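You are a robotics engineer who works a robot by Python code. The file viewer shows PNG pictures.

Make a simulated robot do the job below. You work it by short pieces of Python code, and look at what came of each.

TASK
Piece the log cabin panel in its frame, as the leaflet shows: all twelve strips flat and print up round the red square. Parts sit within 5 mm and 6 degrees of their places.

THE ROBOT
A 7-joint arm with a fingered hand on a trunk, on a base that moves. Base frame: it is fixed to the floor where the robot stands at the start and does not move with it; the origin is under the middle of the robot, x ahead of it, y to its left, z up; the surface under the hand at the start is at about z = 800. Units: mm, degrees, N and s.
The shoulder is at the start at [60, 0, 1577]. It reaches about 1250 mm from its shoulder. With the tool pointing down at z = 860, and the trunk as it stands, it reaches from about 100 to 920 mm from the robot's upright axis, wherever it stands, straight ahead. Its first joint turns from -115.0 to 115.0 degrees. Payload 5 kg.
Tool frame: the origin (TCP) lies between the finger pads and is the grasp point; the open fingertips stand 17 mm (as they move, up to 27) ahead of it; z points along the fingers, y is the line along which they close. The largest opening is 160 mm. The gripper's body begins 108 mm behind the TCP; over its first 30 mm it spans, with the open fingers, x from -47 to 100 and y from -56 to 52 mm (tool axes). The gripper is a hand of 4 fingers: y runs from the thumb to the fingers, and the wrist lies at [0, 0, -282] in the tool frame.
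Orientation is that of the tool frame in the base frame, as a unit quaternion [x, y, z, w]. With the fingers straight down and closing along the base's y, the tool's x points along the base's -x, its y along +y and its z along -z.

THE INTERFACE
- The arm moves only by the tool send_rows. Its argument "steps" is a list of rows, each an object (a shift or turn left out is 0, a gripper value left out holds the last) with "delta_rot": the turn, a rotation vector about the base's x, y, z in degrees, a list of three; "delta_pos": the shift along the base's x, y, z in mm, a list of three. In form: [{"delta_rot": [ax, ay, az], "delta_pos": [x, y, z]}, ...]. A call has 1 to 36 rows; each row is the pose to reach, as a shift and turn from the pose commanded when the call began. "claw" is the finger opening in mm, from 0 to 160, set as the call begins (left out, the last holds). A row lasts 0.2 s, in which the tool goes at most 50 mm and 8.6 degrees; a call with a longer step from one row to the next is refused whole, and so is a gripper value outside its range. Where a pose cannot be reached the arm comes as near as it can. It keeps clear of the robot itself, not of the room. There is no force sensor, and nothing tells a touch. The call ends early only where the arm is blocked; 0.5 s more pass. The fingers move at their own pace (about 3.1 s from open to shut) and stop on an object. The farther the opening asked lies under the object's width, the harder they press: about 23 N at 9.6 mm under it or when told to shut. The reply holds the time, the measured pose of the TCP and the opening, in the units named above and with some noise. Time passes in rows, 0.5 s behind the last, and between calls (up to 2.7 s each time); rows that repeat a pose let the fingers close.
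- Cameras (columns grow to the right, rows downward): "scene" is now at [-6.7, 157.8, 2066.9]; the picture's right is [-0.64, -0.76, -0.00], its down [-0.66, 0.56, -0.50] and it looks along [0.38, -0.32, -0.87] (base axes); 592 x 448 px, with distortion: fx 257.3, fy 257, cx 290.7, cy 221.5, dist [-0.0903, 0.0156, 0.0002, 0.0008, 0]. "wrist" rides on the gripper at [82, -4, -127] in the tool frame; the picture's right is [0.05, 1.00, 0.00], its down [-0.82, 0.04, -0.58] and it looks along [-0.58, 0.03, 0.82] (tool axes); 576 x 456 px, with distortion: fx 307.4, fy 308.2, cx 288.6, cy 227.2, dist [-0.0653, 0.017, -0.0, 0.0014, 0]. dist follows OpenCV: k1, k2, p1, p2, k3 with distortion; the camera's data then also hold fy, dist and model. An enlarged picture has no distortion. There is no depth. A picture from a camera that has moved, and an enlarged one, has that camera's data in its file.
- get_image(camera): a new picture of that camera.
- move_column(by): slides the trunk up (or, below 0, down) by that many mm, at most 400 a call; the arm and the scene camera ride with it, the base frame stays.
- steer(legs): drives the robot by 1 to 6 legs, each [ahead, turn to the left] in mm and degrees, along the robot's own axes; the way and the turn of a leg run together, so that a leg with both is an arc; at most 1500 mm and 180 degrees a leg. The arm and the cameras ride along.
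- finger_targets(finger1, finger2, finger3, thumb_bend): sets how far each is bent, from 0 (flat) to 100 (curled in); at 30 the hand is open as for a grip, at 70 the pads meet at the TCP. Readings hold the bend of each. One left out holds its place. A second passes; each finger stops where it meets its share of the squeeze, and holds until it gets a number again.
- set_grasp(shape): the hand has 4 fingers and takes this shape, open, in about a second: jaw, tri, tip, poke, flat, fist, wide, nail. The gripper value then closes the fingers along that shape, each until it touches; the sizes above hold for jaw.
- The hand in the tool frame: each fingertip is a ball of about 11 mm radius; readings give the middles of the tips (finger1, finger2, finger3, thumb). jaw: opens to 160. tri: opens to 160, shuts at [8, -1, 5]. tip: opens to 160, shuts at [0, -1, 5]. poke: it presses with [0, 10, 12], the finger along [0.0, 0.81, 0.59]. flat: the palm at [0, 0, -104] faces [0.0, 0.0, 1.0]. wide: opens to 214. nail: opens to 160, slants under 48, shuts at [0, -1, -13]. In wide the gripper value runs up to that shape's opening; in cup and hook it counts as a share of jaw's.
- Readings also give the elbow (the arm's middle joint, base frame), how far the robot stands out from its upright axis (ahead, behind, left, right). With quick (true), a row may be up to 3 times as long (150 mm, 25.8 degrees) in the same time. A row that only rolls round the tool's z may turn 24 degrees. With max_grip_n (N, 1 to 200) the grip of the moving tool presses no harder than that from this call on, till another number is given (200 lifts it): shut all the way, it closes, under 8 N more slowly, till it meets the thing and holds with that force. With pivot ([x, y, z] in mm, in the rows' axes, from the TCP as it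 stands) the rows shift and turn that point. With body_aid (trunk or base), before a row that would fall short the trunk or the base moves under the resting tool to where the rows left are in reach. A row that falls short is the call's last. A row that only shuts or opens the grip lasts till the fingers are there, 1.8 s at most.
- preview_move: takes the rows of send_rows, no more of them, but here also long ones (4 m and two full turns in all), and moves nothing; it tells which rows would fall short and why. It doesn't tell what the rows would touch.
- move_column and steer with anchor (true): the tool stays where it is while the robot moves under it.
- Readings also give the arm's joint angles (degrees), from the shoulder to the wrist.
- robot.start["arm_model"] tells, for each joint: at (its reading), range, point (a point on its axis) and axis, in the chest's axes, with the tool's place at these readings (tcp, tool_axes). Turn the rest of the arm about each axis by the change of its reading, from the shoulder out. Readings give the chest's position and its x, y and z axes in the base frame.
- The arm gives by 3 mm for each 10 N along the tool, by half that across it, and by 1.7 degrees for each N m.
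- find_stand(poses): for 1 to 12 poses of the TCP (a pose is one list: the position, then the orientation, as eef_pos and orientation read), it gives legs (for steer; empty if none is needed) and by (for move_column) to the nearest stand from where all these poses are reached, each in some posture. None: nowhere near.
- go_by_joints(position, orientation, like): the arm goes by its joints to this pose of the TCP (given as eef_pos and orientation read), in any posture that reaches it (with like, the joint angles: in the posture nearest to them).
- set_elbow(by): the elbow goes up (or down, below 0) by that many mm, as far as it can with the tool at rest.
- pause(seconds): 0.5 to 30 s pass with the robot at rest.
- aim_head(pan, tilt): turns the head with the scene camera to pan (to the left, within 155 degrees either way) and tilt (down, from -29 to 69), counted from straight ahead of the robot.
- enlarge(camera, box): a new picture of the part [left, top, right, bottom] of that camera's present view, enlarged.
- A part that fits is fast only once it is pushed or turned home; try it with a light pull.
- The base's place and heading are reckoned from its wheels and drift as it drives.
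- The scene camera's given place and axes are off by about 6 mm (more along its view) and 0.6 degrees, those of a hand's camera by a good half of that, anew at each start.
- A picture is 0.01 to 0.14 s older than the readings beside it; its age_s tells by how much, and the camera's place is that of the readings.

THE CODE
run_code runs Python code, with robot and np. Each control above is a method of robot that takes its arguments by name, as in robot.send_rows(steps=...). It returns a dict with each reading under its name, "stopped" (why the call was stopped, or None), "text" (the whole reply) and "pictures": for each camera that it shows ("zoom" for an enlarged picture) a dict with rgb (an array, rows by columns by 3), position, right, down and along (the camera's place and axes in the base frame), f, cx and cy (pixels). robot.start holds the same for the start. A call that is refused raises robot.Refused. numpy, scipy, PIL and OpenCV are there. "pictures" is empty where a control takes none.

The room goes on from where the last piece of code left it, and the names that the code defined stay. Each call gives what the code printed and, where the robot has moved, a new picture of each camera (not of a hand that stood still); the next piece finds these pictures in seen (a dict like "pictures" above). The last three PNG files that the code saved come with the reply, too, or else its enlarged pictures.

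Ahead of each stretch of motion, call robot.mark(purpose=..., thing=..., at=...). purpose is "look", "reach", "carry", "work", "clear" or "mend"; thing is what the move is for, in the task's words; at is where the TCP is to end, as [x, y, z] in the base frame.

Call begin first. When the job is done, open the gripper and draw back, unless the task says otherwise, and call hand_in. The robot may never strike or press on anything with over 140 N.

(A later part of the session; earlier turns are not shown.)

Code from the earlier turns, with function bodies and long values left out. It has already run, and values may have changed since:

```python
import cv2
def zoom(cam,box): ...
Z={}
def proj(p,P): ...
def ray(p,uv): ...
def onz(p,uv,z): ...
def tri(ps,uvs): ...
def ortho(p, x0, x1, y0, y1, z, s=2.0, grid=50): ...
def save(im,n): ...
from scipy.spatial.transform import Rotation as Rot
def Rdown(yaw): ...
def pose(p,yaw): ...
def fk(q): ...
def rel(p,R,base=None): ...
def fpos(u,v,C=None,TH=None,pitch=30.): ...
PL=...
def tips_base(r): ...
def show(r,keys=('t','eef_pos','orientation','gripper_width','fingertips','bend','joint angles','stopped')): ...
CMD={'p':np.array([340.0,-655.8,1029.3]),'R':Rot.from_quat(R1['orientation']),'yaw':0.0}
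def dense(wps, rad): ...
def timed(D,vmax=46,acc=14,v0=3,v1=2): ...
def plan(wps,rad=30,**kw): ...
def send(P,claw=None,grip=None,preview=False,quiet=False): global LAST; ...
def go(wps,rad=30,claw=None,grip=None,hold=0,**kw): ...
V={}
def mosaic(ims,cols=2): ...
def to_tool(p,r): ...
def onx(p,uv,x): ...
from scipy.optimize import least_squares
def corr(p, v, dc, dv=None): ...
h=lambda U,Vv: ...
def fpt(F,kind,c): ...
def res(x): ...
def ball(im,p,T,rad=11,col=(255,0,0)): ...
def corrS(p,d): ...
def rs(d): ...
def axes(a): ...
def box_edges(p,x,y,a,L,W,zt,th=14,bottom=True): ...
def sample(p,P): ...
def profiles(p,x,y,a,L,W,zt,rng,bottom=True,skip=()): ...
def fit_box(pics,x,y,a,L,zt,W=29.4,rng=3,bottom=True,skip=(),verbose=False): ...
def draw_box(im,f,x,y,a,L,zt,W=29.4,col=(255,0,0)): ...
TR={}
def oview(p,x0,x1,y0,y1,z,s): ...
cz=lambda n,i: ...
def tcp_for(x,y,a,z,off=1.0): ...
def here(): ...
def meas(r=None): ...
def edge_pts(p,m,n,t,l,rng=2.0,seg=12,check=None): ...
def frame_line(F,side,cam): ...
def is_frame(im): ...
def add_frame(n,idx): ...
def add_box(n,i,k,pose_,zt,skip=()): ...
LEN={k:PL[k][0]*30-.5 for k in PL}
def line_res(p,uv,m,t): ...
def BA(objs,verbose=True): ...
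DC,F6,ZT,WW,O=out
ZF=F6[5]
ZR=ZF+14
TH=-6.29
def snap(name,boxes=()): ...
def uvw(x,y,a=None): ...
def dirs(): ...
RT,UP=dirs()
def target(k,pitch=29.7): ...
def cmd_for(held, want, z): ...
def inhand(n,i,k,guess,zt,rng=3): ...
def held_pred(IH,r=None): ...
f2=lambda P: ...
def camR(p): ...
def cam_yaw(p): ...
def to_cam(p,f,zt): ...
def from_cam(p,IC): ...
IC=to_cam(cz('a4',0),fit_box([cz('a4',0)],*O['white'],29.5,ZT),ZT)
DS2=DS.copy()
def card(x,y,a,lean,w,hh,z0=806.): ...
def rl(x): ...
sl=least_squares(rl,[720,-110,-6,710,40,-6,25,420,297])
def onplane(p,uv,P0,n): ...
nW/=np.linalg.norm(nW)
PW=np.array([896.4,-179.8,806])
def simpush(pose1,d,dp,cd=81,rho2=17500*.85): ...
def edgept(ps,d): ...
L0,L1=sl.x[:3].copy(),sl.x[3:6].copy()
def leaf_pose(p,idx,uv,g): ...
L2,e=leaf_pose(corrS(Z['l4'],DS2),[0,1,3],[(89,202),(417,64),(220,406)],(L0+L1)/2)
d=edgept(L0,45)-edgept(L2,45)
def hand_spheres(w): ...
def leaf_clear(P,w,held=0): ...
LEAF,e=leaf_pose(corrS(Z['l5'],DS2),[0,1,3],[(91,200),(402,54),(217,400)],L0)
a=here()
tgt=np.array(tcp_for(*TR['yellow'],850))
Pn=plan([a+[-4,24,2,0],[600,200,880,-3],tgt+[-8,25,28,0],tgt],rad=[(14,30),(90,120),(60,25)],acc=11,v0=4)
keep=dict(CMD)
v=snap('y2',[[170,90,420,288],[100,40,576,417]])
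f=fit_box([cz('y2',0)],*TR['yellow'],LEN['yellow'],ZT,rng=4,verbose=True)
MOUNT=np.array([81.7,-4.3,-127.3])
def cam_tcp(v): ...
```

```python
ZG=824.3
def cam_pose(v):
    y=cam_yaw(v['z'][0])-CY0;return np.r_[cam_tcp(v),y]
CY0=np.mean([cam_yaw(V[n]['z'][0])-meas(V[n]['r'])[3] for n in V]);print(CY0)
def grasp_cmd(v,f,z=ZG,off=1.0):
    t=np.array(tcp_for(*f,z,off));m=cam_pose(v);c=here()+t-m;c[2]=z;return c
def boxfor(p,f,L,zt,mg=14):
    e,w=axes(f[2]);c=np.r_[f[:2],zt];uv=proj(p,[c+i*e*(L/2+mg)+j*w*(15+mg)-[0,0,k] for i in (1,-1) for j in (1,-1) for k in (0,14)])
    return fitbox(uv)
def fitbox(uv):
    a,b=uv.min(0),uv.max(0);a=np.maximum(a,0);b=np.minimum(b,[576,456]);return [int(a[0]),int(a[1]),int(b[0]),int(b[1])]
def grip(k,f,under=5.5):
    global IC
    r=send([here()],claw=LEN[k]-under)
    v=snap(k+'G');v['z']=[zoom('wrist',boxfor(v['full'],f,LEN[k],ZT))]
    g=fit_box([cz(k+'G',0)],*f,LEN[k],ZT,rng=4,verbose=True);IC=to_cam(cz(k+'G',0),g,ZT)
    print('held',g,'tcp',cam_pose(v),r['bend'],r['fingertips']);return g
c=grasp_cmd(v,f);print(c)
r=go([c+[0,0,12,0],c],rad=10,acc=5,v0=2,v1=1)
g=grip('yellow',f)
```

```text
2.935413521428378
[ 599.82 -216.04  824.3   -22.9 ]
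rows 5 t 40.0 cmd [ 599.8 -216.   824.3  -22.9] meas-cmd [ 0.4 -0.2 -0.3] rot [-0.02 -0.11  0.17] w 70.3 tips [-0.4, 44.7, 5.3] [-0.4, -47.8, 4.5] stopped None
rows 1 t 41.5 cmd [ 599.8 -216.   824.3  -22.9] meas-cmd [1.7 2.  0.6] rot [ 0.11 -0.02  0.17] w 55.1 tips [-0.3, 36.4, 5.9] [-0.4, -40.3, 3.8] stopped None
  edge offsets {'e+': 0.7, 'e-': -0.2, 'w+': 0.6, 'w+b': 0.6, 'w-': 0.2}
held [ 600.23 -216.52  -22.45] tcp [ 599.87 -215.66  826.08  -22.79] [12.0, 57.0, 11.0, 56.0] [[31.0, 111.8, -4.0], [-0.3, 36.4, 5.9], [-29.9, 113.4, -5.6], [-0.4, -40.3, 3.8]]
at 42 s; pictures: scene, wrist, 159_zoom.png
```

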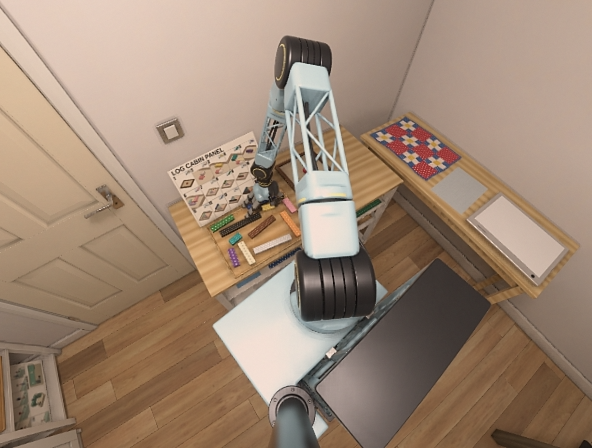

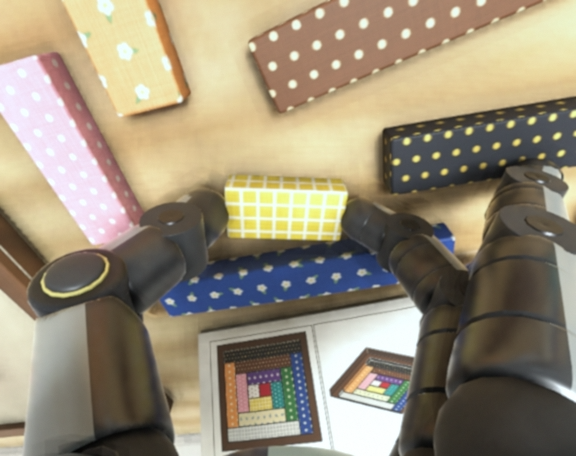

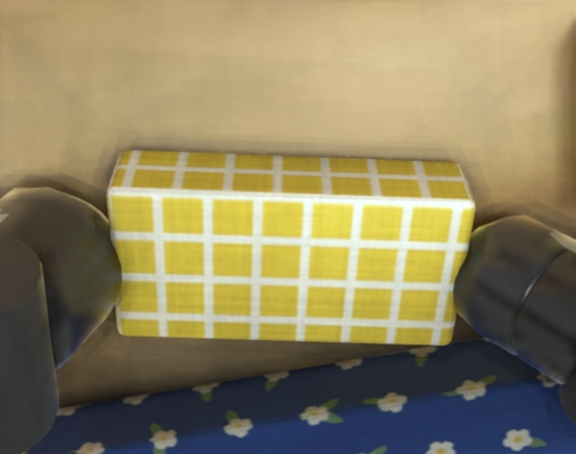

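```python
r=robot.finger_targets(finger1=0,finger3=0);LAST=r;print(r['text'])
v=snap('yG2');v['z']=[zoom('wrist',boxfor(v['full'],g,LEN['yellow'],ZT))]
def fit_z(p,f,k,zt,rng=2,skip=()):
    # fit pose and height: the height follows from the strip's known length
    f=fit_box([p],*f,LEN[k],zt,rng=rng,skip=skip);best=None
    for dz in np.arange(-3,3.01,.25):
        c=p['position']+(np.r_[f[:2],zt]-p['position'])*((zt+dz-p['position'][2])/(zt-p['position'][2]))
        pr=profiles(p,c[0],c[1],f[2],LEN[k],29.5,zt+dz,0,True,skip);e,w=axes(f[2]);g_=np.arange(-.8,.81,.05)
        se=sum(wt*np.interp(g_*(e@n),off,np.sqrt(g)) for nm,m,n,wt,off,g in pr if nm[0]=='e')
        sw=sum(wt*np.interp(g_*(w@n),off,np.sqrt(g)) for nm,m,n,wt,off,g in pr if nm[0]=='w')
        sc=se.max()*3+sw.max()*min(1,90/LEN[k])
        if best is None or sc>best[0]: best=(sc,np.r_[(c+e*g_[se.argmax()]+w*g_[sw.argmax()])[:2],f[2]],zt+dz)
    return best[1],best[2]
for n in ('yellowG','yG2','y2','y1'):
    f_,z_=fit_z(cz(n,0),g,'yellow',ZT,3);print(n,f_,z_,to_cam(cz(n,0),f_,z_),cam_pose(V[n]))
```

```text
t: 42.6
eef_pos: [600.4, -215.6, 825.0]
orientation: [0.197, 0.98, 0.0, 0.001]
gripper_width: 147.9
shape: fingers
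bend: [6.0, 56.0, 1.0, 56.0]
fingertips: [[29.7, 118.1, -8.7], [-0.4, 38.2, 5.9], [-29.2, 125.5, -16.2], [-0.4, -40.3, 3.8]]
joint angles: [35.2, 67.1, 15.7, 106.2, -62.9, 16.1, -34.1]
elbow: [456.4, -265.7, 1544.6]
trunk travel left (down, up): [-742.0, 248.0]
robot x, y, heading: [0.2, -2.6, -0.1]
stands out: [692.0, 310.0, 350.0, 350.0]
chest position: [0.2, -0.5, 1387.1]
chest axes: [[1.0, 0.0, -0.0001], [0.0, 1.0, 0.0001], [0.0001, -0.0001, 1.0]]
head pan, tilt: [-40.1, 60.0]
yellowG [ 599.28 -215.73  -22.45] 823.877610802068 (array([ -1.83,  -5.95, 154.58]), np.float64(-2.7981604826364084)) [ 599.87 -215.66  826.08  -22.79]
yG2 [ 597.81 -215.81  -22.75] 823.377610802068 (array([ -1.87,  -6.11, 154.62]), np.float64(-3.1232787327905243)) [ 598.96 -215.16  825.86  -22.77]
y2 [ 598.95 -216.79  -22.45] 821.877610802068 (array([ -2.64, -21.33, 176.53]), np.float64(-3.2857200452605753)) [ 599.89 -214.62  850.78  -22.3 ]
y1 [ 599.81 -216.08  -22.45] 823.877610802068 (array([ -3.67, -23.9 , 180.73]), np.float64(-2.9634792880487915)) [ 600.68 -213.02  857.69  -22.62]
at 43 s; pictures: scene, wrist, 163_zoom.png
```

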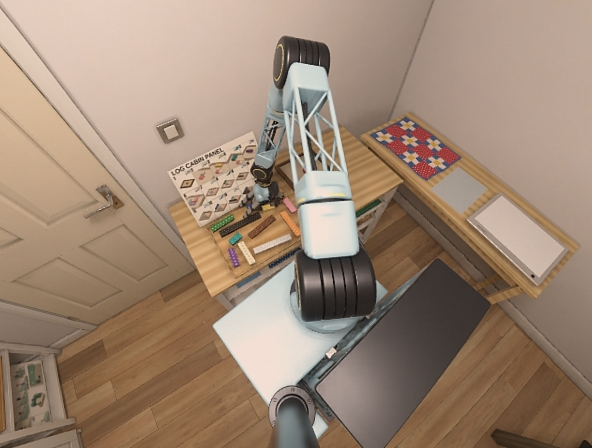

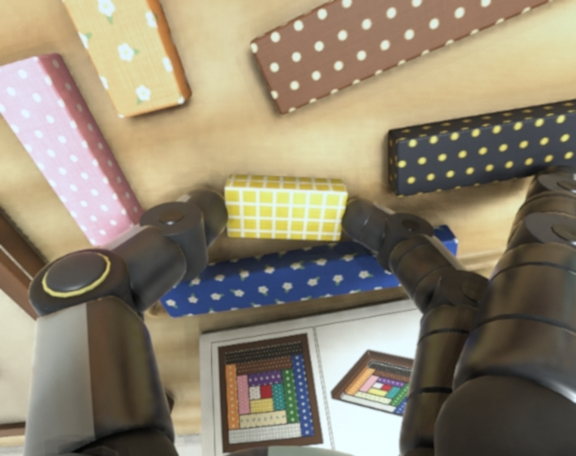

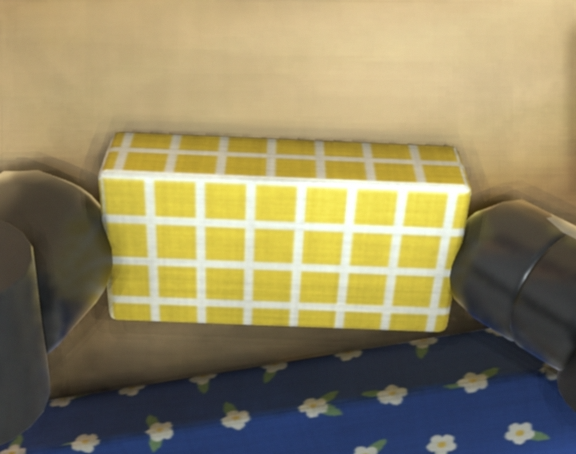

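```python
f_,z_=fit_z(cz('yG2',0),g,'yellow',ZT,3);IC=to_cam(cz('yG2',0),f_,z_)
DZ=ZF+14-ZT   # floor of frame over floor of tray
def place_cmd(vn,want):
    # commanded pose that puts the held strip (IC) on 'want', from the grasp view
    v=V[vn];hp,hz=from_cam(cz(vn,0),IC);m=cam_pose(v);da=want[2]-hp[2]
    tcp=want[:2]+Rot.from_euler('z',da,degrees=True).apply(np.r_[m[:2]-hp[:2],0])[:2]
    return np.r_[tcp,v['cmd'][0][2]+DZ,m[3]+da]
C=np.array([646.1,-512.2]);RED=np.r_[C,TH-90]
def inward(k):
    n,(u,v_),vert,_,_=PL[k];return -RT*np.sign(u) if vert else -UP*np.sign(v_)
want=target('yellow',29.5);c=place_cmd('yG2',want);near=c-inward('yellow')*5+[0,0,4.5,0];a=here()
Pn=plan([a+[0,0,58,0],[612,-430,885,-12],near+[0,0,40,0],near],rad=[(32,70),(80,60),(50,24)],acc=10,v0=2,v1=1)
print(c,len(Pn),leaf_clear(Pn,60,60))
robot.mark(purpose='carry',thing='yellow strip',at=[float(x) for x in c[:3]])
if leaf_clear(Pn,60,60)[0]>15: r=send(Pn);print(r['bend'])
DONE={'red':RED,'white':target('white',29.5)}
def look_place(k,name,refs,show=True,skip=()):
    v=snap(name);p=v['full'];hp,hz=from_cam(p,IC)
    pts=[]
    for kk,ps,z in [(k,hp,hz)]+[(q,DONE[q],ZR) for q in refs]:
        e,w=axes(ps[2]);pts+=[np.r_[ps[:2],z]+i*e*(LEN[kk]/2+8)+j*w*24 for i in (1,-1) for j in (1,-1)]
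    v['z']=[zoom('wrist',fitbox(proj(p,pts)))];p=cz(name,0)
    H=fit_box([p],*hp,LEN[k],hz,rng=.8,bottom=False,skip=skip)
    F={q:fit_box([p],*DONE[q],LEN[q],ZR,rng=2.5,bottom=False) for q in refs}
    print('held',H,'pred',hp,'uv',uvw(*H[:2]),'dyaw',(H[2]-target(k)[2]).round(2),'above floor',round(hz-ZR,1),'cam-cmd',cam_pose(v)-here())
    for q in F: print('  ',q,'uv',uvw(*F[q][:2]),'vs known',uvw(*F[q][:2])-uvw(*DONE[q][:2]),'dyaw',(F[q][2]-DONE[q][2]).round(2))
    im=cv2.resize(p['rgb'],None,fx=1.5,fy=1.5,interpolation=cv2.INTER_CUBIC);f2=lambda P:proj(p,P)*1.5+.25
    draw_box(im,f2,*H,LEN[k],hz,col=(0,0,255))
    for q in F: draw_box(im,f2,*F[q],LEN[q],ZR,col=(0,255,0))
    save(im,'m1.png');return H,hz,F
H,hz,F=look_place('yellow','yP1',['red','white'])
```

```text
[ 674.73 -529.13  837.27   -6.31] 14 (np.float64(28.5), array([ 600., -216.,  824.,  -23.]))
rows 14 t 45.9 cmd [ 679.7 -529.7  841.8   -6.3] meas-cmd [-1.4  1.3  0.7] rot [-0.01 -0.23 -0.23] w 148.6 tips [-0.4, 38.2, 5.9] [-0.4, -40.3, 3.8] stopped None
[6.0, 56.0, 1.0, 56.0]
held [ 678.11 -530.06   -5.75] pred [ 678.15 -530.16   -6.36] uv [14.24 33.78] dyaw 0.54 above floor 4.7 cam-cmd [-0.84  0.52  0.66 -0.07]
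   red uv [-0.65  1.  ] vs known [-0.65  1.  ] dyaw -0.92
   white uv [29.4  -0.25] vs known [-0.1  -0.25] dyaw 0.76
at 46 s; pictures: scene, wrist, m1.png
```

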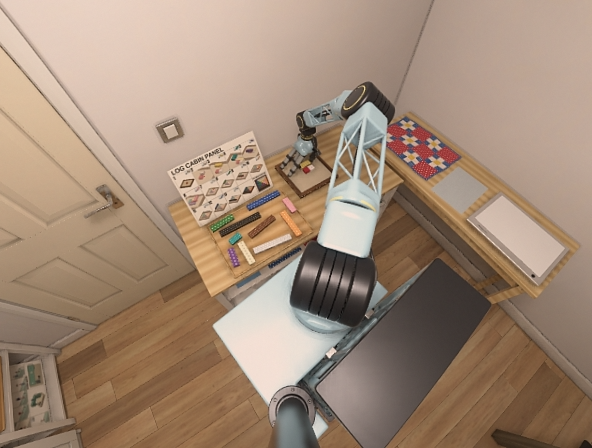

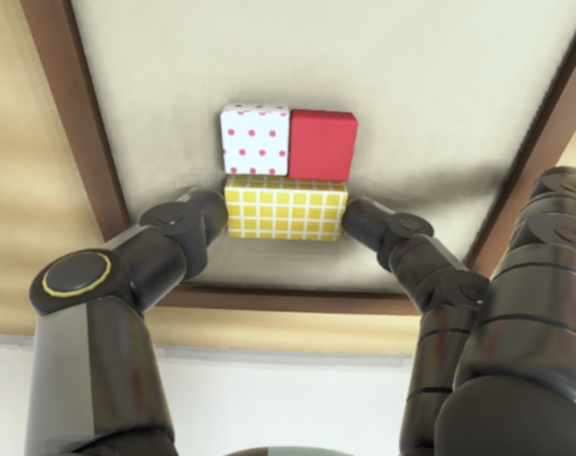

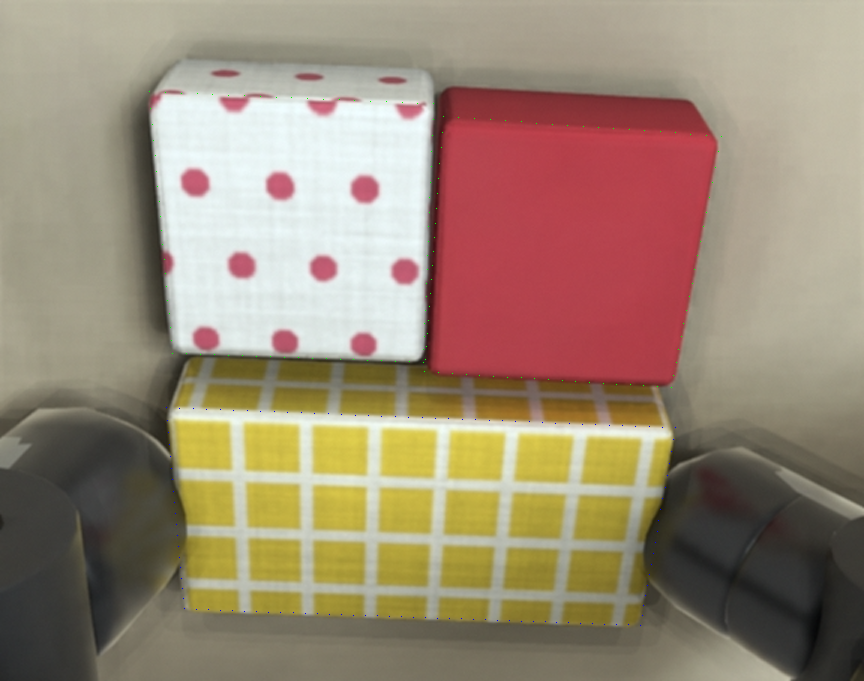

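```python
def seat(k,du,dv,dz,da,over=.7):
    n=inward(k);c=here()+RT*du+UP*dv+[0,0,dz,da]+n*over
    gap=max(0,float((c-here())@n))
    return go([c-n*min(gap,2.2)+[0,0,.5,0],c],rad=1.2,acc=2.5,v0=2,v1=.7)
r=seat('yellow',0,-3.3,-4.9,-.3)
H,hz,F=look_place('yellow','yP2',['red','white'])
```

```text
rows 3 t 46.7 cmd [ 675.7 -529.2  836.9   -6.6] meas-cmd [0.7 1.2 0.7] rot [-0.13 -0.34  0.07] w 148.6 tips [-0.4, 38.2, 5.9] [-0.4, -40.3, 3.8] stopped None
held [ 675.86 -529.32   -6.22] pred [ 675.35 -529.36   -6.37] uv [13.75 31.45] dyaw 0.07 above floor 0.8 cam-cmd [0.58 0.61 1.83 0.22]
   red uv [-1.15  2.25] vs known [-1.15  2.25] dyaw 0.0
   white uv [29.3 -0.3] vs known [-0.2 -0.3] dyaw 1.07
at 47 s; pictures: scene, wrist, m1.png
```

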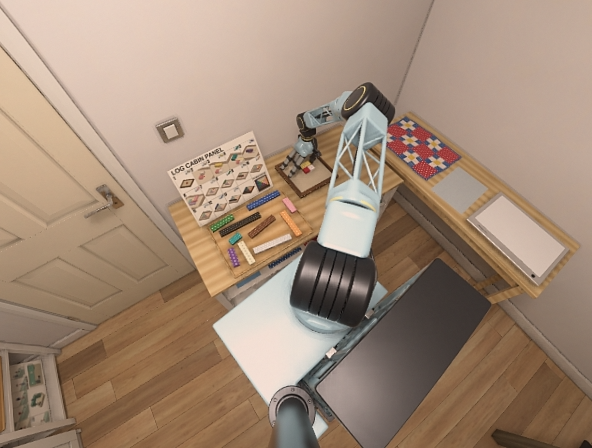

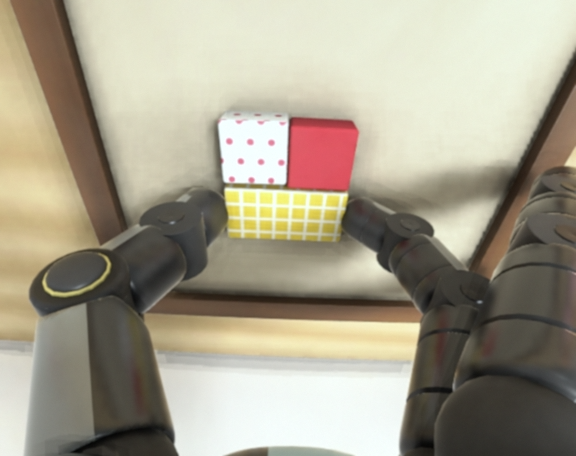

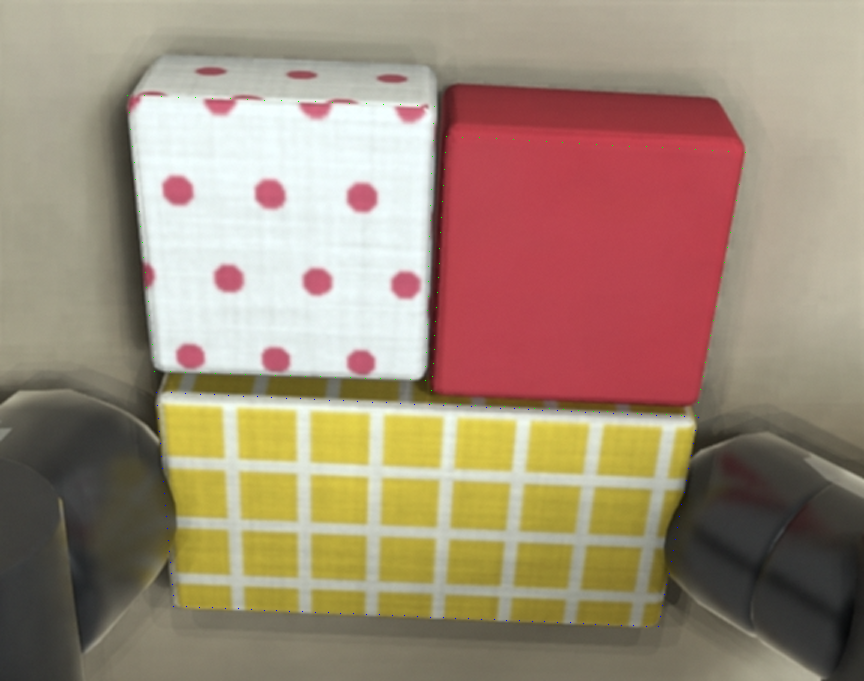

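```python
DONE['yellow']=target('yellow',29.5);DONE['white']=np.r_[fpos(29.9,-1.3,C,TH,1),TH-90]
def release(k,w,up=26,side=None):
    a=here();robot.mark(purpose='clear',thing=k+' strip',at=[float(a[0]),float(a[1]),float(a[2]+up)])
    r=send(np.array([a,a+[0,0,2,0],a+[0,0,9,0],a+[0,0,up*.72,0],a+[0,0,up,0]]),claw=w);print(r['shape'],r['bend']);return r
def reach(k,via,w,rad,z=850,f=None,minclear=15,shift=0.):
    f=TR[k] if f is None else f
    tgt=np.array(tcp_for(*f,z,1+shift));Pn=plan(list(via)+[tgt+[0,0,30,0],tgt],rad=rad,acc=11,v0=4,v1=1.5)
    cl=leaf_clear(Pn,w);pv=send(Pn,preview=True);print(len(Pn),cl,pv)
    if cl[0]<minclear or not pv.startswith('every'): return None
    robot.mark(purpose='reach',thing=k+' strip',at=[float(tgt[0]),float(tgt[1]),ZG]);r=send(Pn,claw=w)
    return look_pick(k)
def look_pick(k,name=None):
    name=name or k+'H';v=snap(name);v['z']=[zoom('wrist',boxfor(v['full'],TR[k],LEN[k],ZT,22))];p=cz(name,0)
    f=fit_box([p],*TR[k],LEN[k],ZT,rng=4);f,z=fit_z(p,f,k,ZT);print(k,f,'z',round(z,1),'was',TR[k],'cam-cmd',cam_pose(v)-here())
    im=cv2.resize(p['rgb'],None,fx=1.5,fy=1.5,interpolation=cv2.INTER_CUBIC);draw_box(im,lambda P:proj(p,P)*1.5+.25,*f,LEN[k],z);save(im,'m1.png')
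    return f,z
r=release('yellow',70)
if r['shape']=='tip':
    a=here();out=reach('teal',[a+[-20,25,22,0],[590,-380,884,-3]],70,[(20,40),(70,100),(90,26)])
```

```text
rows 5 t 49.2 cmd [ 675.7 -529.2  862.9   -6.6] meas-cmd [ 1.   0.3 -0.5] rot [-0.24 -0.22  0.3 ] w 70.3 tips [-0.3, 45.9, 5.2] [0.7, -47.6, 4.6] stopped None
tip [2.0, 52.0, 1.0, 53.0]
18 (np.float64(49.2), array([ 638., -470.,  884.,   -6.])) every row is in reach
rows 18 t 53.1 cmd [558.6   7.6 850.    5.3] meas-cmd [ 0.6  1.8 -0.8] rot [ 0.    0.   -0.05] w 70.3 tips [-0.3, 45.9, 5.2] [0.7, -47.6, 4.6] stopped None
teal [560.89   4.67   5.71] z 822.1 was [558.66   6.62   5.32] cam-cmd [-1.31  1.37 -1.8  -0.12]
at 53 s; pictures: scene, wrist, m1.png
```

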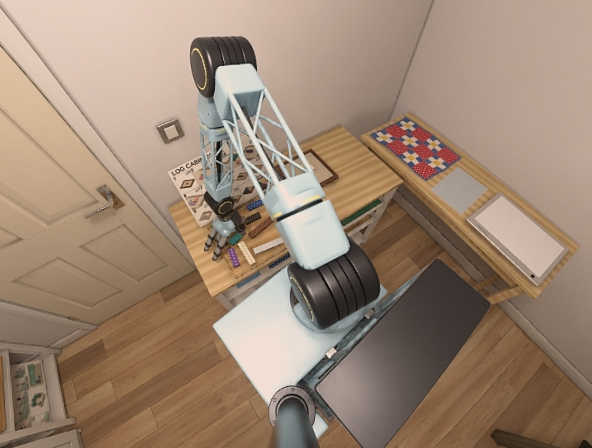

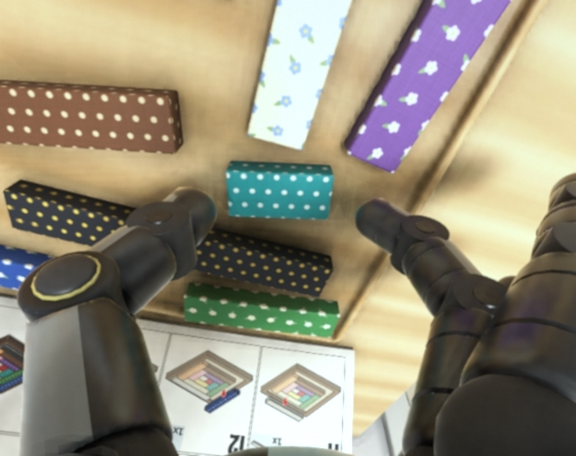

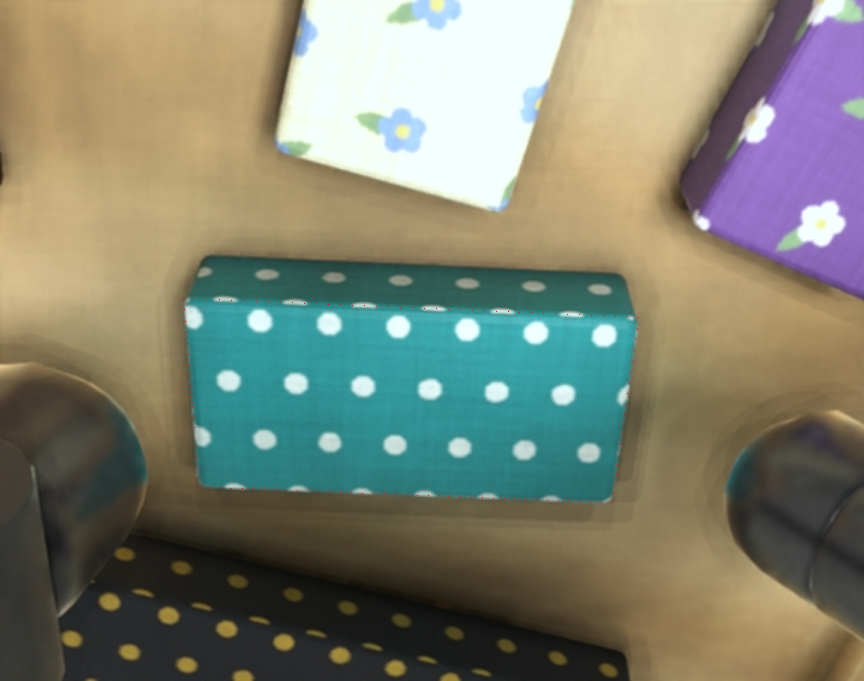

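```python
def descend(k,f,z,name=None,grip=12,zmin=ZG-.5,zmax=ZG+.4):
    v=V[name or k+'H'];c=grasp_cmd(v,f);c[2]=np.clip(here()[2]+(z+2.0-cam_pose(v)[2]),zmin,zmax)
    return go([c+[0,0,12,0],c],rad=10,acc=5,v0=2,v1=1,grip=grip)
def pinch(k,f):
    global IC,LAST
    r=robot.finger_targets(finger1=0,finger2=70,finger3=0,thumb_bend=70);LAST=r
    print(r['t'],r['bend'],r['fingertips'],'gap',round(r['fingertips'][1][1]-r['fingertips'][3][1]-22,1))
    v=snap(k+'G');v['z']=[zoom('wrist',boxfor(v['full'],f,LEN[k],ZT))];p=cz(k+'G',0)
    g=fit_box([p],*f,LEN[k],ZT,rng=4);g,z=fit_z(p,g,k,ZT);IC=to_cam(p,g,z)
    m=cam_pose(v);print('held',g,z,'in tool',Rdown(m[3]).inv().apply(np.r_[g[:2],z]-m[:3]),'yaw',round(g[2]-m[3],2))
    im=cv2.resize(p['rgb'],None,fx=1.5,fy=1.5,interpolation=cv2.INTER_CUBIC);draw_box(im,lambda P:proj(p,P)*1.5+.25,*g,LEN[k],z);save(im,'m1.png')
    return g
f,z=out
descend('teal',f,z);g=pinch('teal',f)
```

```text
rows 5 t 54.5 cmd [562.1   4.3 824.7   5.8] meas-cmd [-0.2  0.6 -0.5] rot [ 0.12 -0.11 -0.22] w 70.3 tips [-0.3, 45.9, 5.2] [0.7, -47.6, 4.6] stopped None
55.8 [0.0, 53.0, 0.0, 62.0] [[30.4, 125.5, -17.5], [0.2, 44.1, 8.8], [-30.1, 125.9, -15.8], [0.4, -36.5, 7.3]] gap 58.6
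held [561.23   7.65   5.86] 820.877610802068 in tool [0.14 3.12 4.17] yaw 0.14
at 56 s; pictures: scene, wrist, m1.png
```

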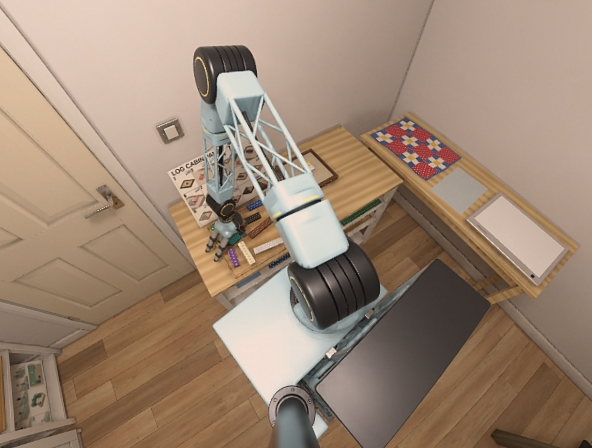

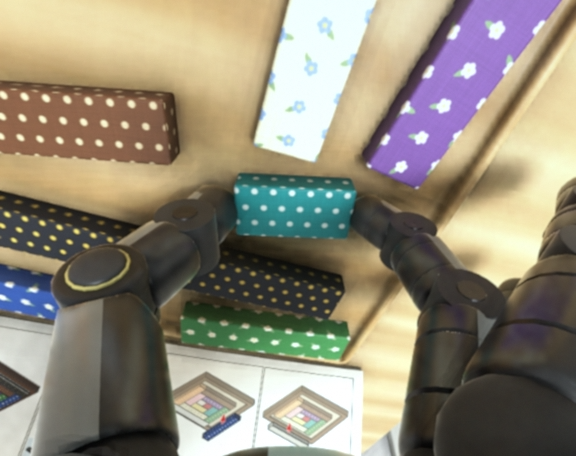

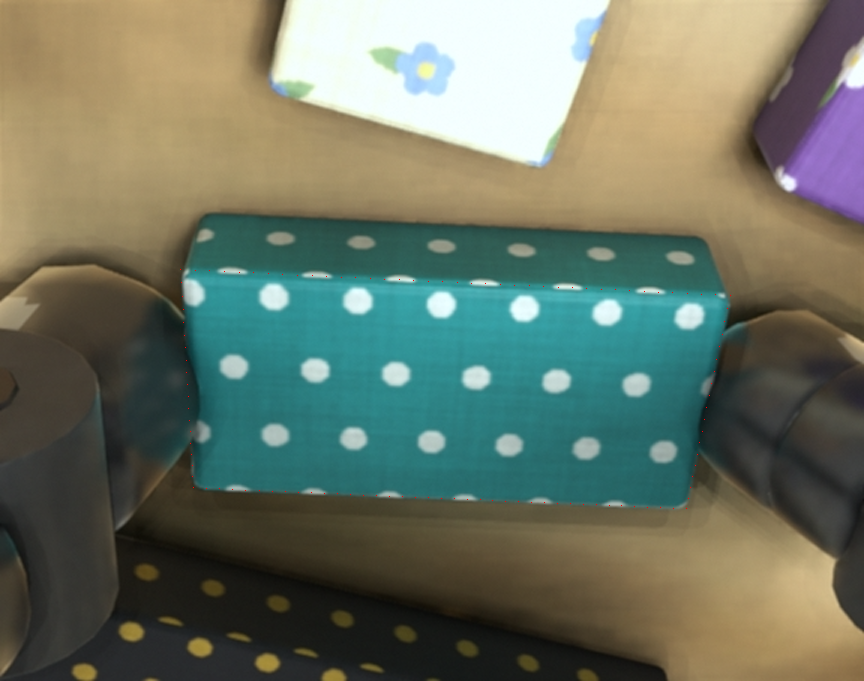

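```python
want=target('teal',29.5);c=place_cmd('tealG',want)
robot.mark(purpose='carry',thing='teal strip',at=[float(x) for x in c[:3]])
r=go([here()+[0,0,24,0]],acc=8,v0=2,v1=4)
print(r['bend'],r['fingertips'])
v=snap('tealL');hp,hz=from_cam(v['full'],IC);v['z']=[zoom('wrist',boxfor(v['full'],hp,LEN['teal'],hz))]
g2,z2_=fit_z(cz('tealL',0),hp,'teal',hz);print(hp,hz,g2,z2_)
```

```text
rows 3 t 56.8 cmd [562.1   4.3 848.7   5.8] meas-cmd [-1.3  1.  -0.1] rot [ 0.12 -0.11 -0.22] w 151.0 tips [-0.1, 44.0, 11.2] [-0.5, -34.8, 7.9] stopped None
[0.0, 52.0, 0.0, 62.0] [[30.4, 125.5, -17.5], [-0.1, 44.0, 11.2], [-30.1, 125.9, -15.8], [-0.5, -34.8, 7.9]]
[561.2    9.12   5.86] 843.4879060955097 [562.6   11.42   7.4 ] 840.4879060955097
at 57 s; pictures: scene, wrist, 186_zoom.png
```

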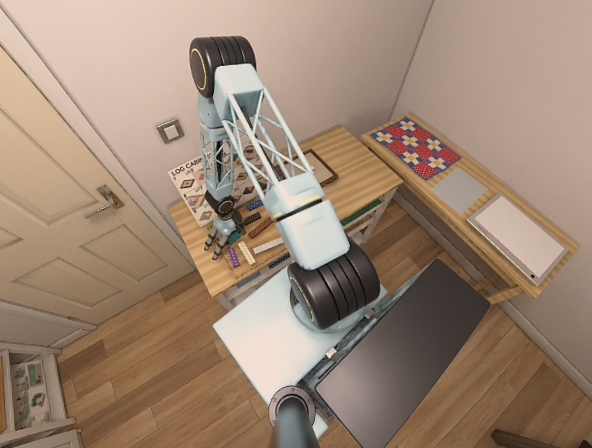

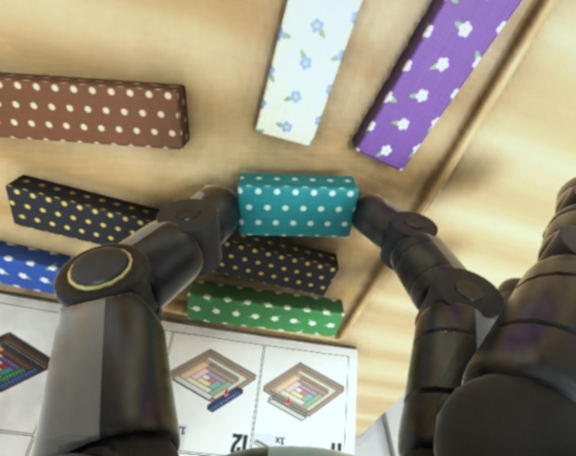

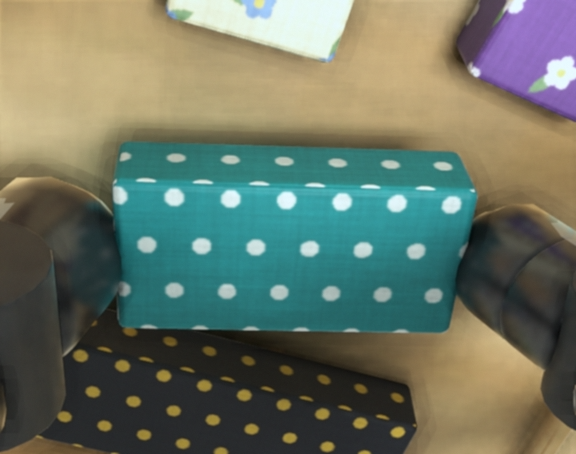

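```python
def box6_edges(p,X,L,W=29.5,th=14):
    R=(Rot.from_euler('z',X[3],degrees=True)*Rot.from_euler('xy',X[4:6],degrees=True)).as_matrix()
    e,w,u=R[:,1],-R[:,0],R[:,2];c=X[:3];E={}
    for nm,n,t,d,l in (('e+',e,w,L/2,W),('e-',-e,w,L/2,W),('w+',w,e,W/2,L),('w-',-w,e,W/2,L)):
        m=c+n*d;face=(p['position']-m)@n>0
        E[nm]=(m,n,t,l,face)
        if face: E[nm+'b']=(m-u*th,n,t,l,False)
    return E
def fit6(ps,X0,k,skip=(),sig=(3,3,3,3,2,3),verbose=True,rngs=(2.5,1.2,.8)):
    X=np.array(X0,float);L=LEN[k]
    for rg in rngs:
        ob=[]
        for p in ps:
            for nm,(m,n,t,l,face) in box6_edges(p,X,L).items():
                if nm in skip: continue
                if nm[0]=='e':
                    pts=sum([edge_pts(p,m+t*s_,n,t,9,rng=rg,seg=4) for s_ in (-10,10)],[])
                else: pts=edge_pts(p,m,n,t,l,rng=rg,seg=6)
                if pts: ob.append((p,nm,np.array(pts),.5 if face else .15))
        def rs(x):
            o=[line_res(p,uv,*[box6_edges(p,x,L).get(nm,box6_edges(p,X,L)[nm])[j] for j in (0,2)])/s_ for p,nm,uv,s_ in ob]
            return np.r_[np.concatenate(o),(x-X0)/sig]
        s_=least_squares(rs,X,loss='cauchy');X=s_.x
    if verbose: print('fit6',X,'sd',np.sqrt(np.diag(np.linalg.inv(s_.jac.T@s_.jac))),'med',np.median(np.abs(s_.fun)).round(2))
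    return X
def draw6(p,X,k,sc=1.5,im=None,col=(255,0,0)):
    if im is None: im=cv2.resize(p['rgb'],None,fx=sc,fy=sc,interpolation=cv2.INTER_CUBIC)
    for nm,(m,n,t,l,face) in box6_edges(p,X,LEN[k]).items():
        for u in proj(p,m+np.linspace(-l/2,l/2,int(l/1.5))[:,None]*t)*sc+(sc-1)/2:
            if 0<=u[0]<im.shape[1]-1 and 0<=u[1]<im.shape[0]-1: im[int(round(u[1])),int(round(u[0]))]=col
    return im
print('on tray');X=fit6([cz('tealH',0)],[*f[:2],z,f[2],0,0],'teal');X=fit6([cz('tealG',0)],[*g[:2],820.9,g[2],0,0],'teal')
p=cz('tealL',0);X=fit6([p],[*g2[:2],z2_+1,g2[2],0,0],'teal');save(draw6(p,X,'teal'),'m1.png');print(cam_pose(V['tealL']))
```

```text
on tray
fit6 [560.99   4.65 821.81   5.46  -0.46  -0.94] sd [0.15 0.09 0.26 0.31 0.68 0.66] med 0.14
fit6 [561.01   7.81 821.03   5.38  -0.97  -0.78] sd [0.15 0.11 0.26 0.33 0.59 0.6 ] med 0.09
fit6 [560.78  10.92 842.72   5.25  -3.39  -1.05] sd [0.15 0.08 0.24 0.29 0.53 0.58] med 0.19
[561.43   5.84 847.48   5.71]
at 57 s; pictures: m1.png
```

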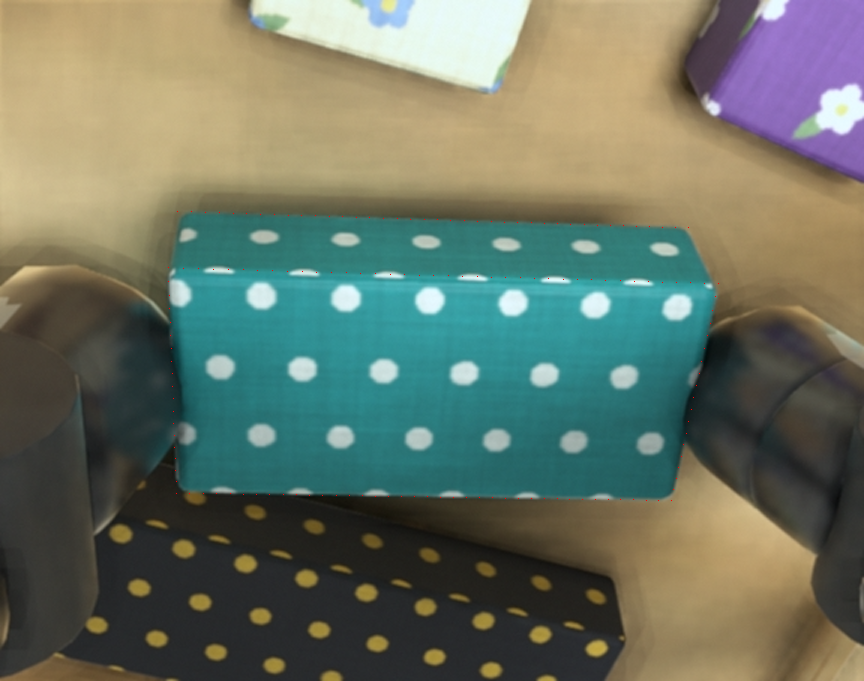

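```python
def carry(k,c,via,rad,gap=5,up=0.6,minclear=15,mark=True):
    near=c-inward(k)*gap+[0,0,up,0]
    Pn=plan(list(via)+[near+[0,0,42,0],near],rad=rad,acc=10,v0=2,v1=.7)
    cl=leaf_clear(Pn,LEN[k],LEN[k]);pv=send(Pn,preview=True);print(c,len(Pn),cl,pv)
    if cl[0]<minclear or not pv.startswith('every'): return None
    if mark: robot.mark(purpose='carry',thing=k+' strip',at=[float(x) for x in c[:3]])
    r=send(Pn);print(r['bend']);return r
def look_place(k,name,refs,skip=()):
    v=snap(name);p=v['full'];hp,hz=from_cam(p,IC);pts=[]
    for kk,ps,z in [(k,hp,hz)]+[(q,DONE[q],ZR) for q in refs]:
        e,w=axes(ps[2]);pts+=[np.r_[ps[:2],z]+i*e*(LEN[kk]/2+8)+j*w*24 for i in (1,-1) for j in (1,-1)]
    v['z']=[zoom('wrist',fitbox(proj(p,pts)))];p=cz(name,0)
    hp=fit_box([p],*hp,LEN[k],hz,rng=2,bottom=False)
    X=fit6([p],[*hp[:2],hz,hp[2],0,0],k,skip=('w+b',)+tuple(skip),sig=(3,3,1.5,3,1.5,1.5),rngs=(1.2,.8),verbose=False)
    print('held uv',uvw(*X[:2]),'z',round(X[2]-ZR,1),'dyaw',(X[3]-target(k)[2]).round(2),'tilt',X[4:6],'cam-cmd',cam_pose(v)-here())
    im=draw6(p,X,k,col=(0,0,255));F={}
    for q in refs:
        f=fit_box([p],*DONE[q],LEN[q],ZR,rng=2.5,bottom=False)
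        f=fit6([p],[*f[:2],ZR,f[2],0,0],q,skip=('w+b','w-b','e+b','e-b'),sig=(3,3,.01,3,.01,.01),rngs=(1.,.7),verbose=False);F[q]=f[[0,1,3]]
        print('  ',q,'uv',uvw(*f[:2]),'vs nominal',uvw(*f[:2])-uvw(*NOM[q][:2]),'dyaw',(f[3]-NOM[q][2]).round(2));draw6(p,f,q,im=im,col=(0,255,0))
    save(im,'m1.png');return X,F
NOM={k:target(k,29.5) for k in PL};NOM['red']=RED
IC=to_cam(p,X[[0,1,3]],X[2]);c=place_cmd('tealL',NOM['teal']);c[2]=824.7+DZ
r=carry('teal',c,[[558,-30,882,2],[566,-455,886,-84]],[(30,60),(110,50),(50,24)],mark=False)
if r: X,F=look_place('teal','tP1',['red','yellow'])
```

```text
[ 658.89 -484.1   837.67  -95.83] 20 (np.float64(34.7), array([ 564., -354.,  885.,  -64.])) every row is in reach
rows 20 t 61.0 cmd [ 659.4 -479.1  838.3  -95.8] meas-cmd [-0.7 -1.3  1.5] rot [-0.19 -0.48  0.23] w 151.0 tips [0.5, 44.7, 9.6] [-0.5, -34.8, 7.9] stopped None
[0.0, 53.0, 0.0, 62.0]
held uv [-35.24  13.61] z 0.3 dyaw 0.49 tilt [-1.67 -0.79] cam-cmd [-0.46  0.69  1.87  0.28]
   red uv [-1.58 -0.73] vs nominal [-1.58 -0.73] dyaw -0.14
   yellow uv [12.91 29.82] vs nominal [-1.84  0.32] dyaw 0.22
at 61 s; pictures: scene, wrist, m1.png
```

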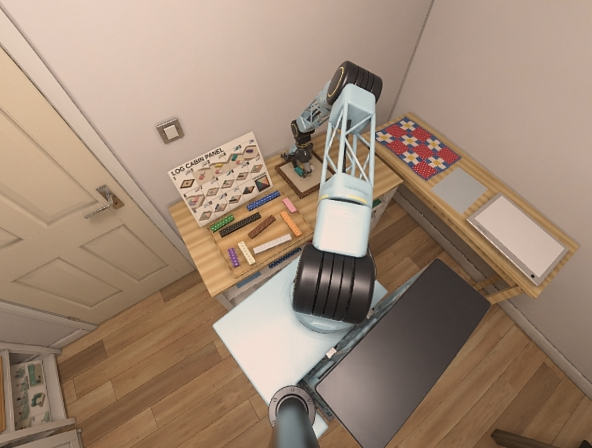

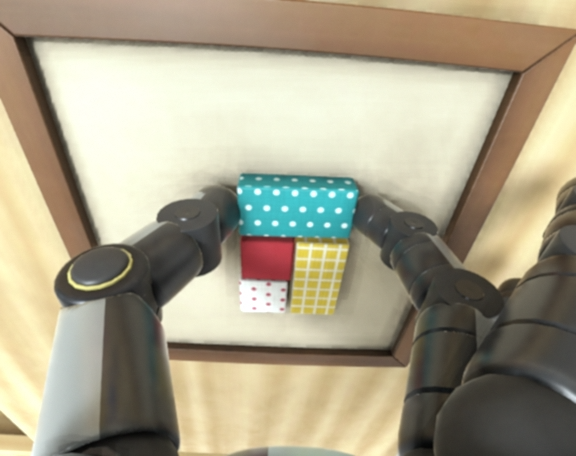

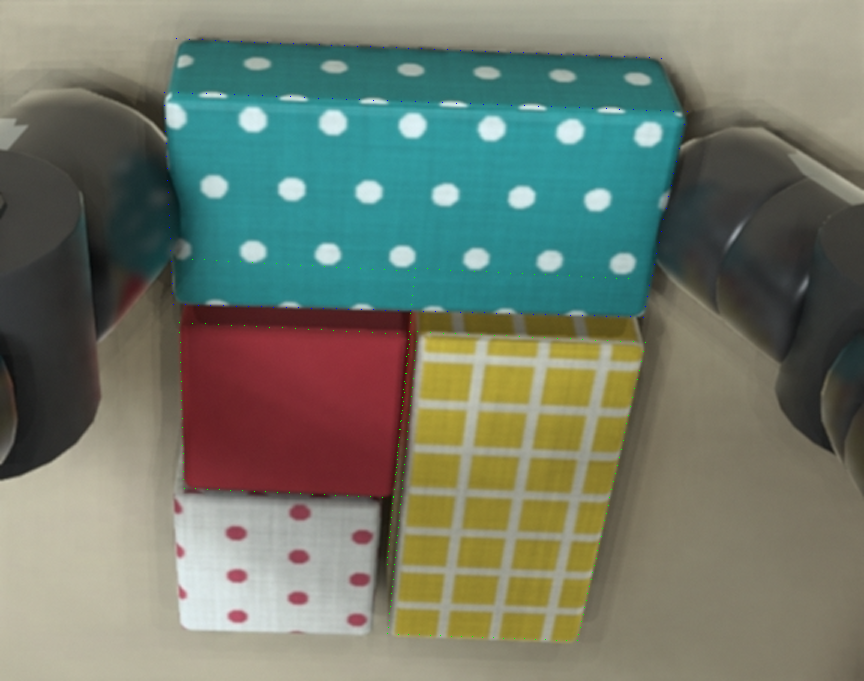

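```python
r=seat('teal',4.2,.6,-.4,-.4,over=1.0)
X,F=look_place('teal','tP2',['red','yellow'])
```

```text
rows 3 t 61.9 cmd [ 659.5 -484.4  837.9  -96.2] meas-cmd [0.9 2.5 2. ] rot [ 0.05 -0.57  0.23] w 151.1 tips [0.5, 44.7, 9.6] [-0.5, -34.8, 7.9] stopped None
held uv [-31.65  16.17] z 0.4 dyaw 0.31 tilt [-1.33 -0.47] cam-cmd [1.14 1.58 2.42 0.37]
   red uv [-1.08  0.19] vs nominal [-1.08  0.19] dyaw -0.08
   yellow uv [13.37 30.74] vs nominal [-1.38  1.24] dyaw 0.27
at 62 s; pictures: scene, wrist, m1.png
```

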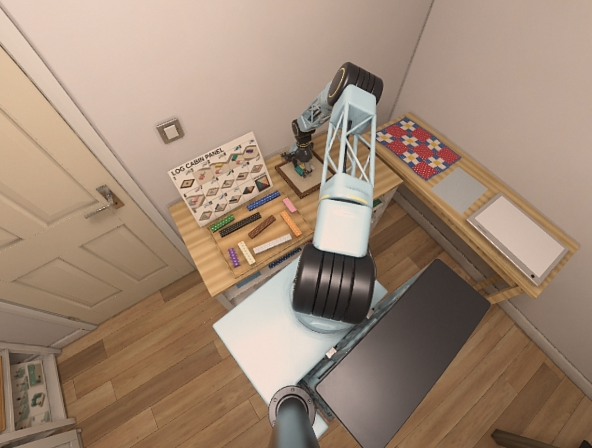

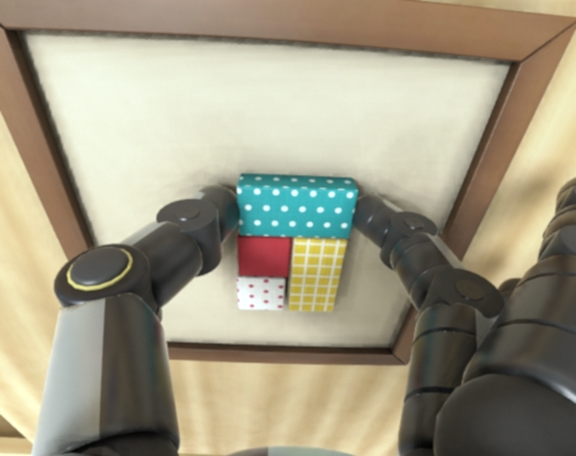

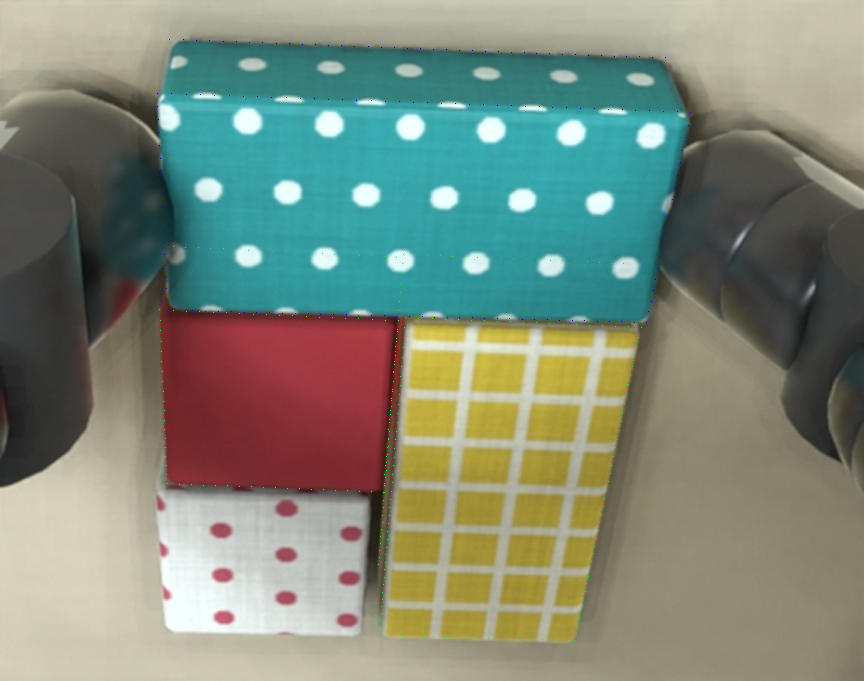

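```python
def rec(k,X,F,ref='red'):
    o=F[ref][:2]-DONE[ref][:2]
    DONE[k]=np.r_[X[:2]-o,X[3]]
    for q in F: DONE[q]=np.r_[F[q][:2]-o,F[q][2] if q!='red' else RED[2]]
rec('teal',X,F)
r=release('teal',82)
a=here();TR['purple']=TR['purple']+[1.2,-1.2,.4]
out=reach('purple',[a+[-25,0,22,0],[535,-430,884,-98]],100,[(20,40),(50,100),(90,26)])
```

```text
rows 5 t 64.5 cmd [ 659.5 -484.4  863.9  -96.2] meas-cmd [ 0.5  0.7 -0.3] rot [ 0.06 -0.41  0.23] w 82.5 tips [0.2, 52.2, 5.4] [-0.2, -53.5, 4.2] stopped None
tip [1.0, 49.0, 1.0, 49.0]
19 (np.float64(57.8), array([ 659., -484.,  864.,  -96.])) every row is in reach
rows 19 t 68.9 cmd [ 490.3   62.6  850.  -105. ] meas-cmd [-0.2  0.6 -1.5] rot [-0.48  0.06 -0.12] w 98.9 tips [-0.1, 59.8, 5.3] [0.0, -61.9, 4.4] stopped None
purple [ 489.08   62.88 -105.25] z 822.4 was [ 489.32   62.82 -104.99] cam-cmd [-0.88  0.08 -1.6  -0.  ]
at 69 s; pictures: scene, wrist, m1.png
```

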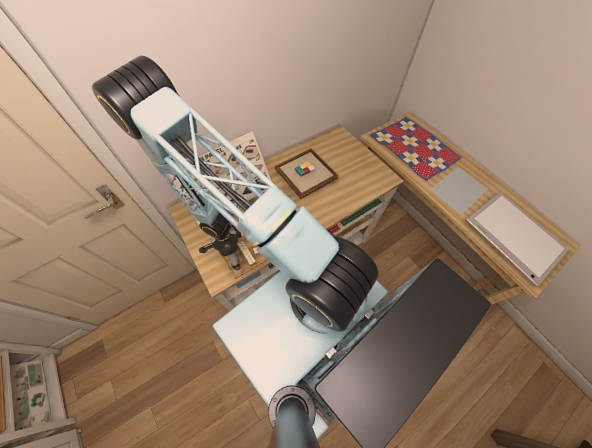

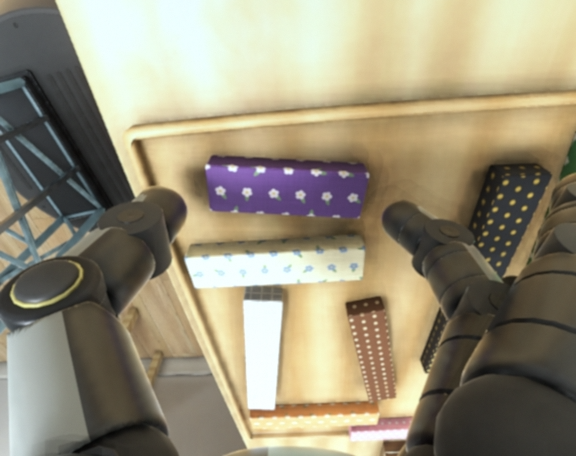

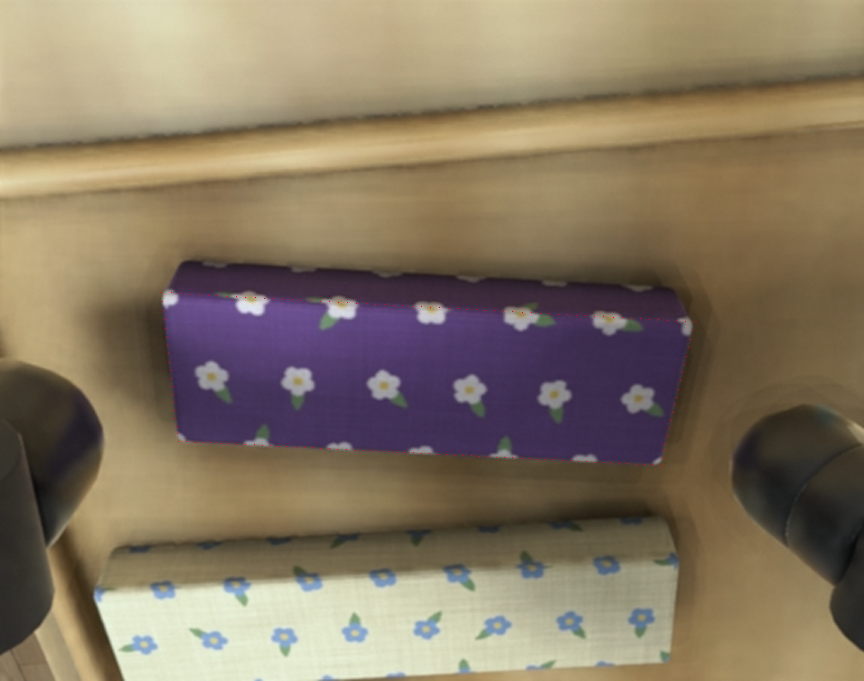

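```python
f,z=out
v=V['purpleH'];v['z'].append(zoom('wrist',[110,110,390,331]))
TR['cream']=fit_box([cz('purpleH',1)],*TR['cream'],LEN['cream'],ZT,rng=4,verbose=True);print(TR['cream'])
save(mosaic([ortho(cz('purpleH',1),370,450,-20,60,812,7,10),ortho(corrS(Z['trayL'],DS2),370,450,-20,60,812,7,10)]),'m2.png')
Z['c1']=zoom('scene',[268,143,346,202]);save(ortho(corrS(Z['c1'],DS2),510,790,-650,-370,ZR,3),'m3.png')
descend('purple',f,z,zmin=ZG,zmax=ZG+1.2);g=pinch('purple',f)
```

```text
edge offsets {'e+': 0.2, 'e-': 0.2, 'w+': -0.3, 'w+b': 0.2, 'w-': 0.2}
[469.07   7.06 -97.72]
rows 5 t 70.2 cmd [ 490.9   62.5  825.5 -105.2] meas-cmd [-0.3 -0.2 -0.8] rot [-0.48  0.06  0.13] w 98.9 tips [-0.1, 59.8, 5.3] [0.0, -61.9, 4.4] stopped None
71.5 [0.0, 46.0, 0.0, 56.0] [[29.3, 125.7, -15.5], [0.3, 58.8, 7.9], [-30.3, 125.7, -16.0], [-0.9, -46.4, 6.3]] gap 83.2
held [ 489.68   64.12 -104.99] 822.377610802068 in tool [ 0.85 -2.7   3.9 ] yaw 0.13
at 71 s; pictures: scene, wrist, m2.png, m3.png, m1.png
```

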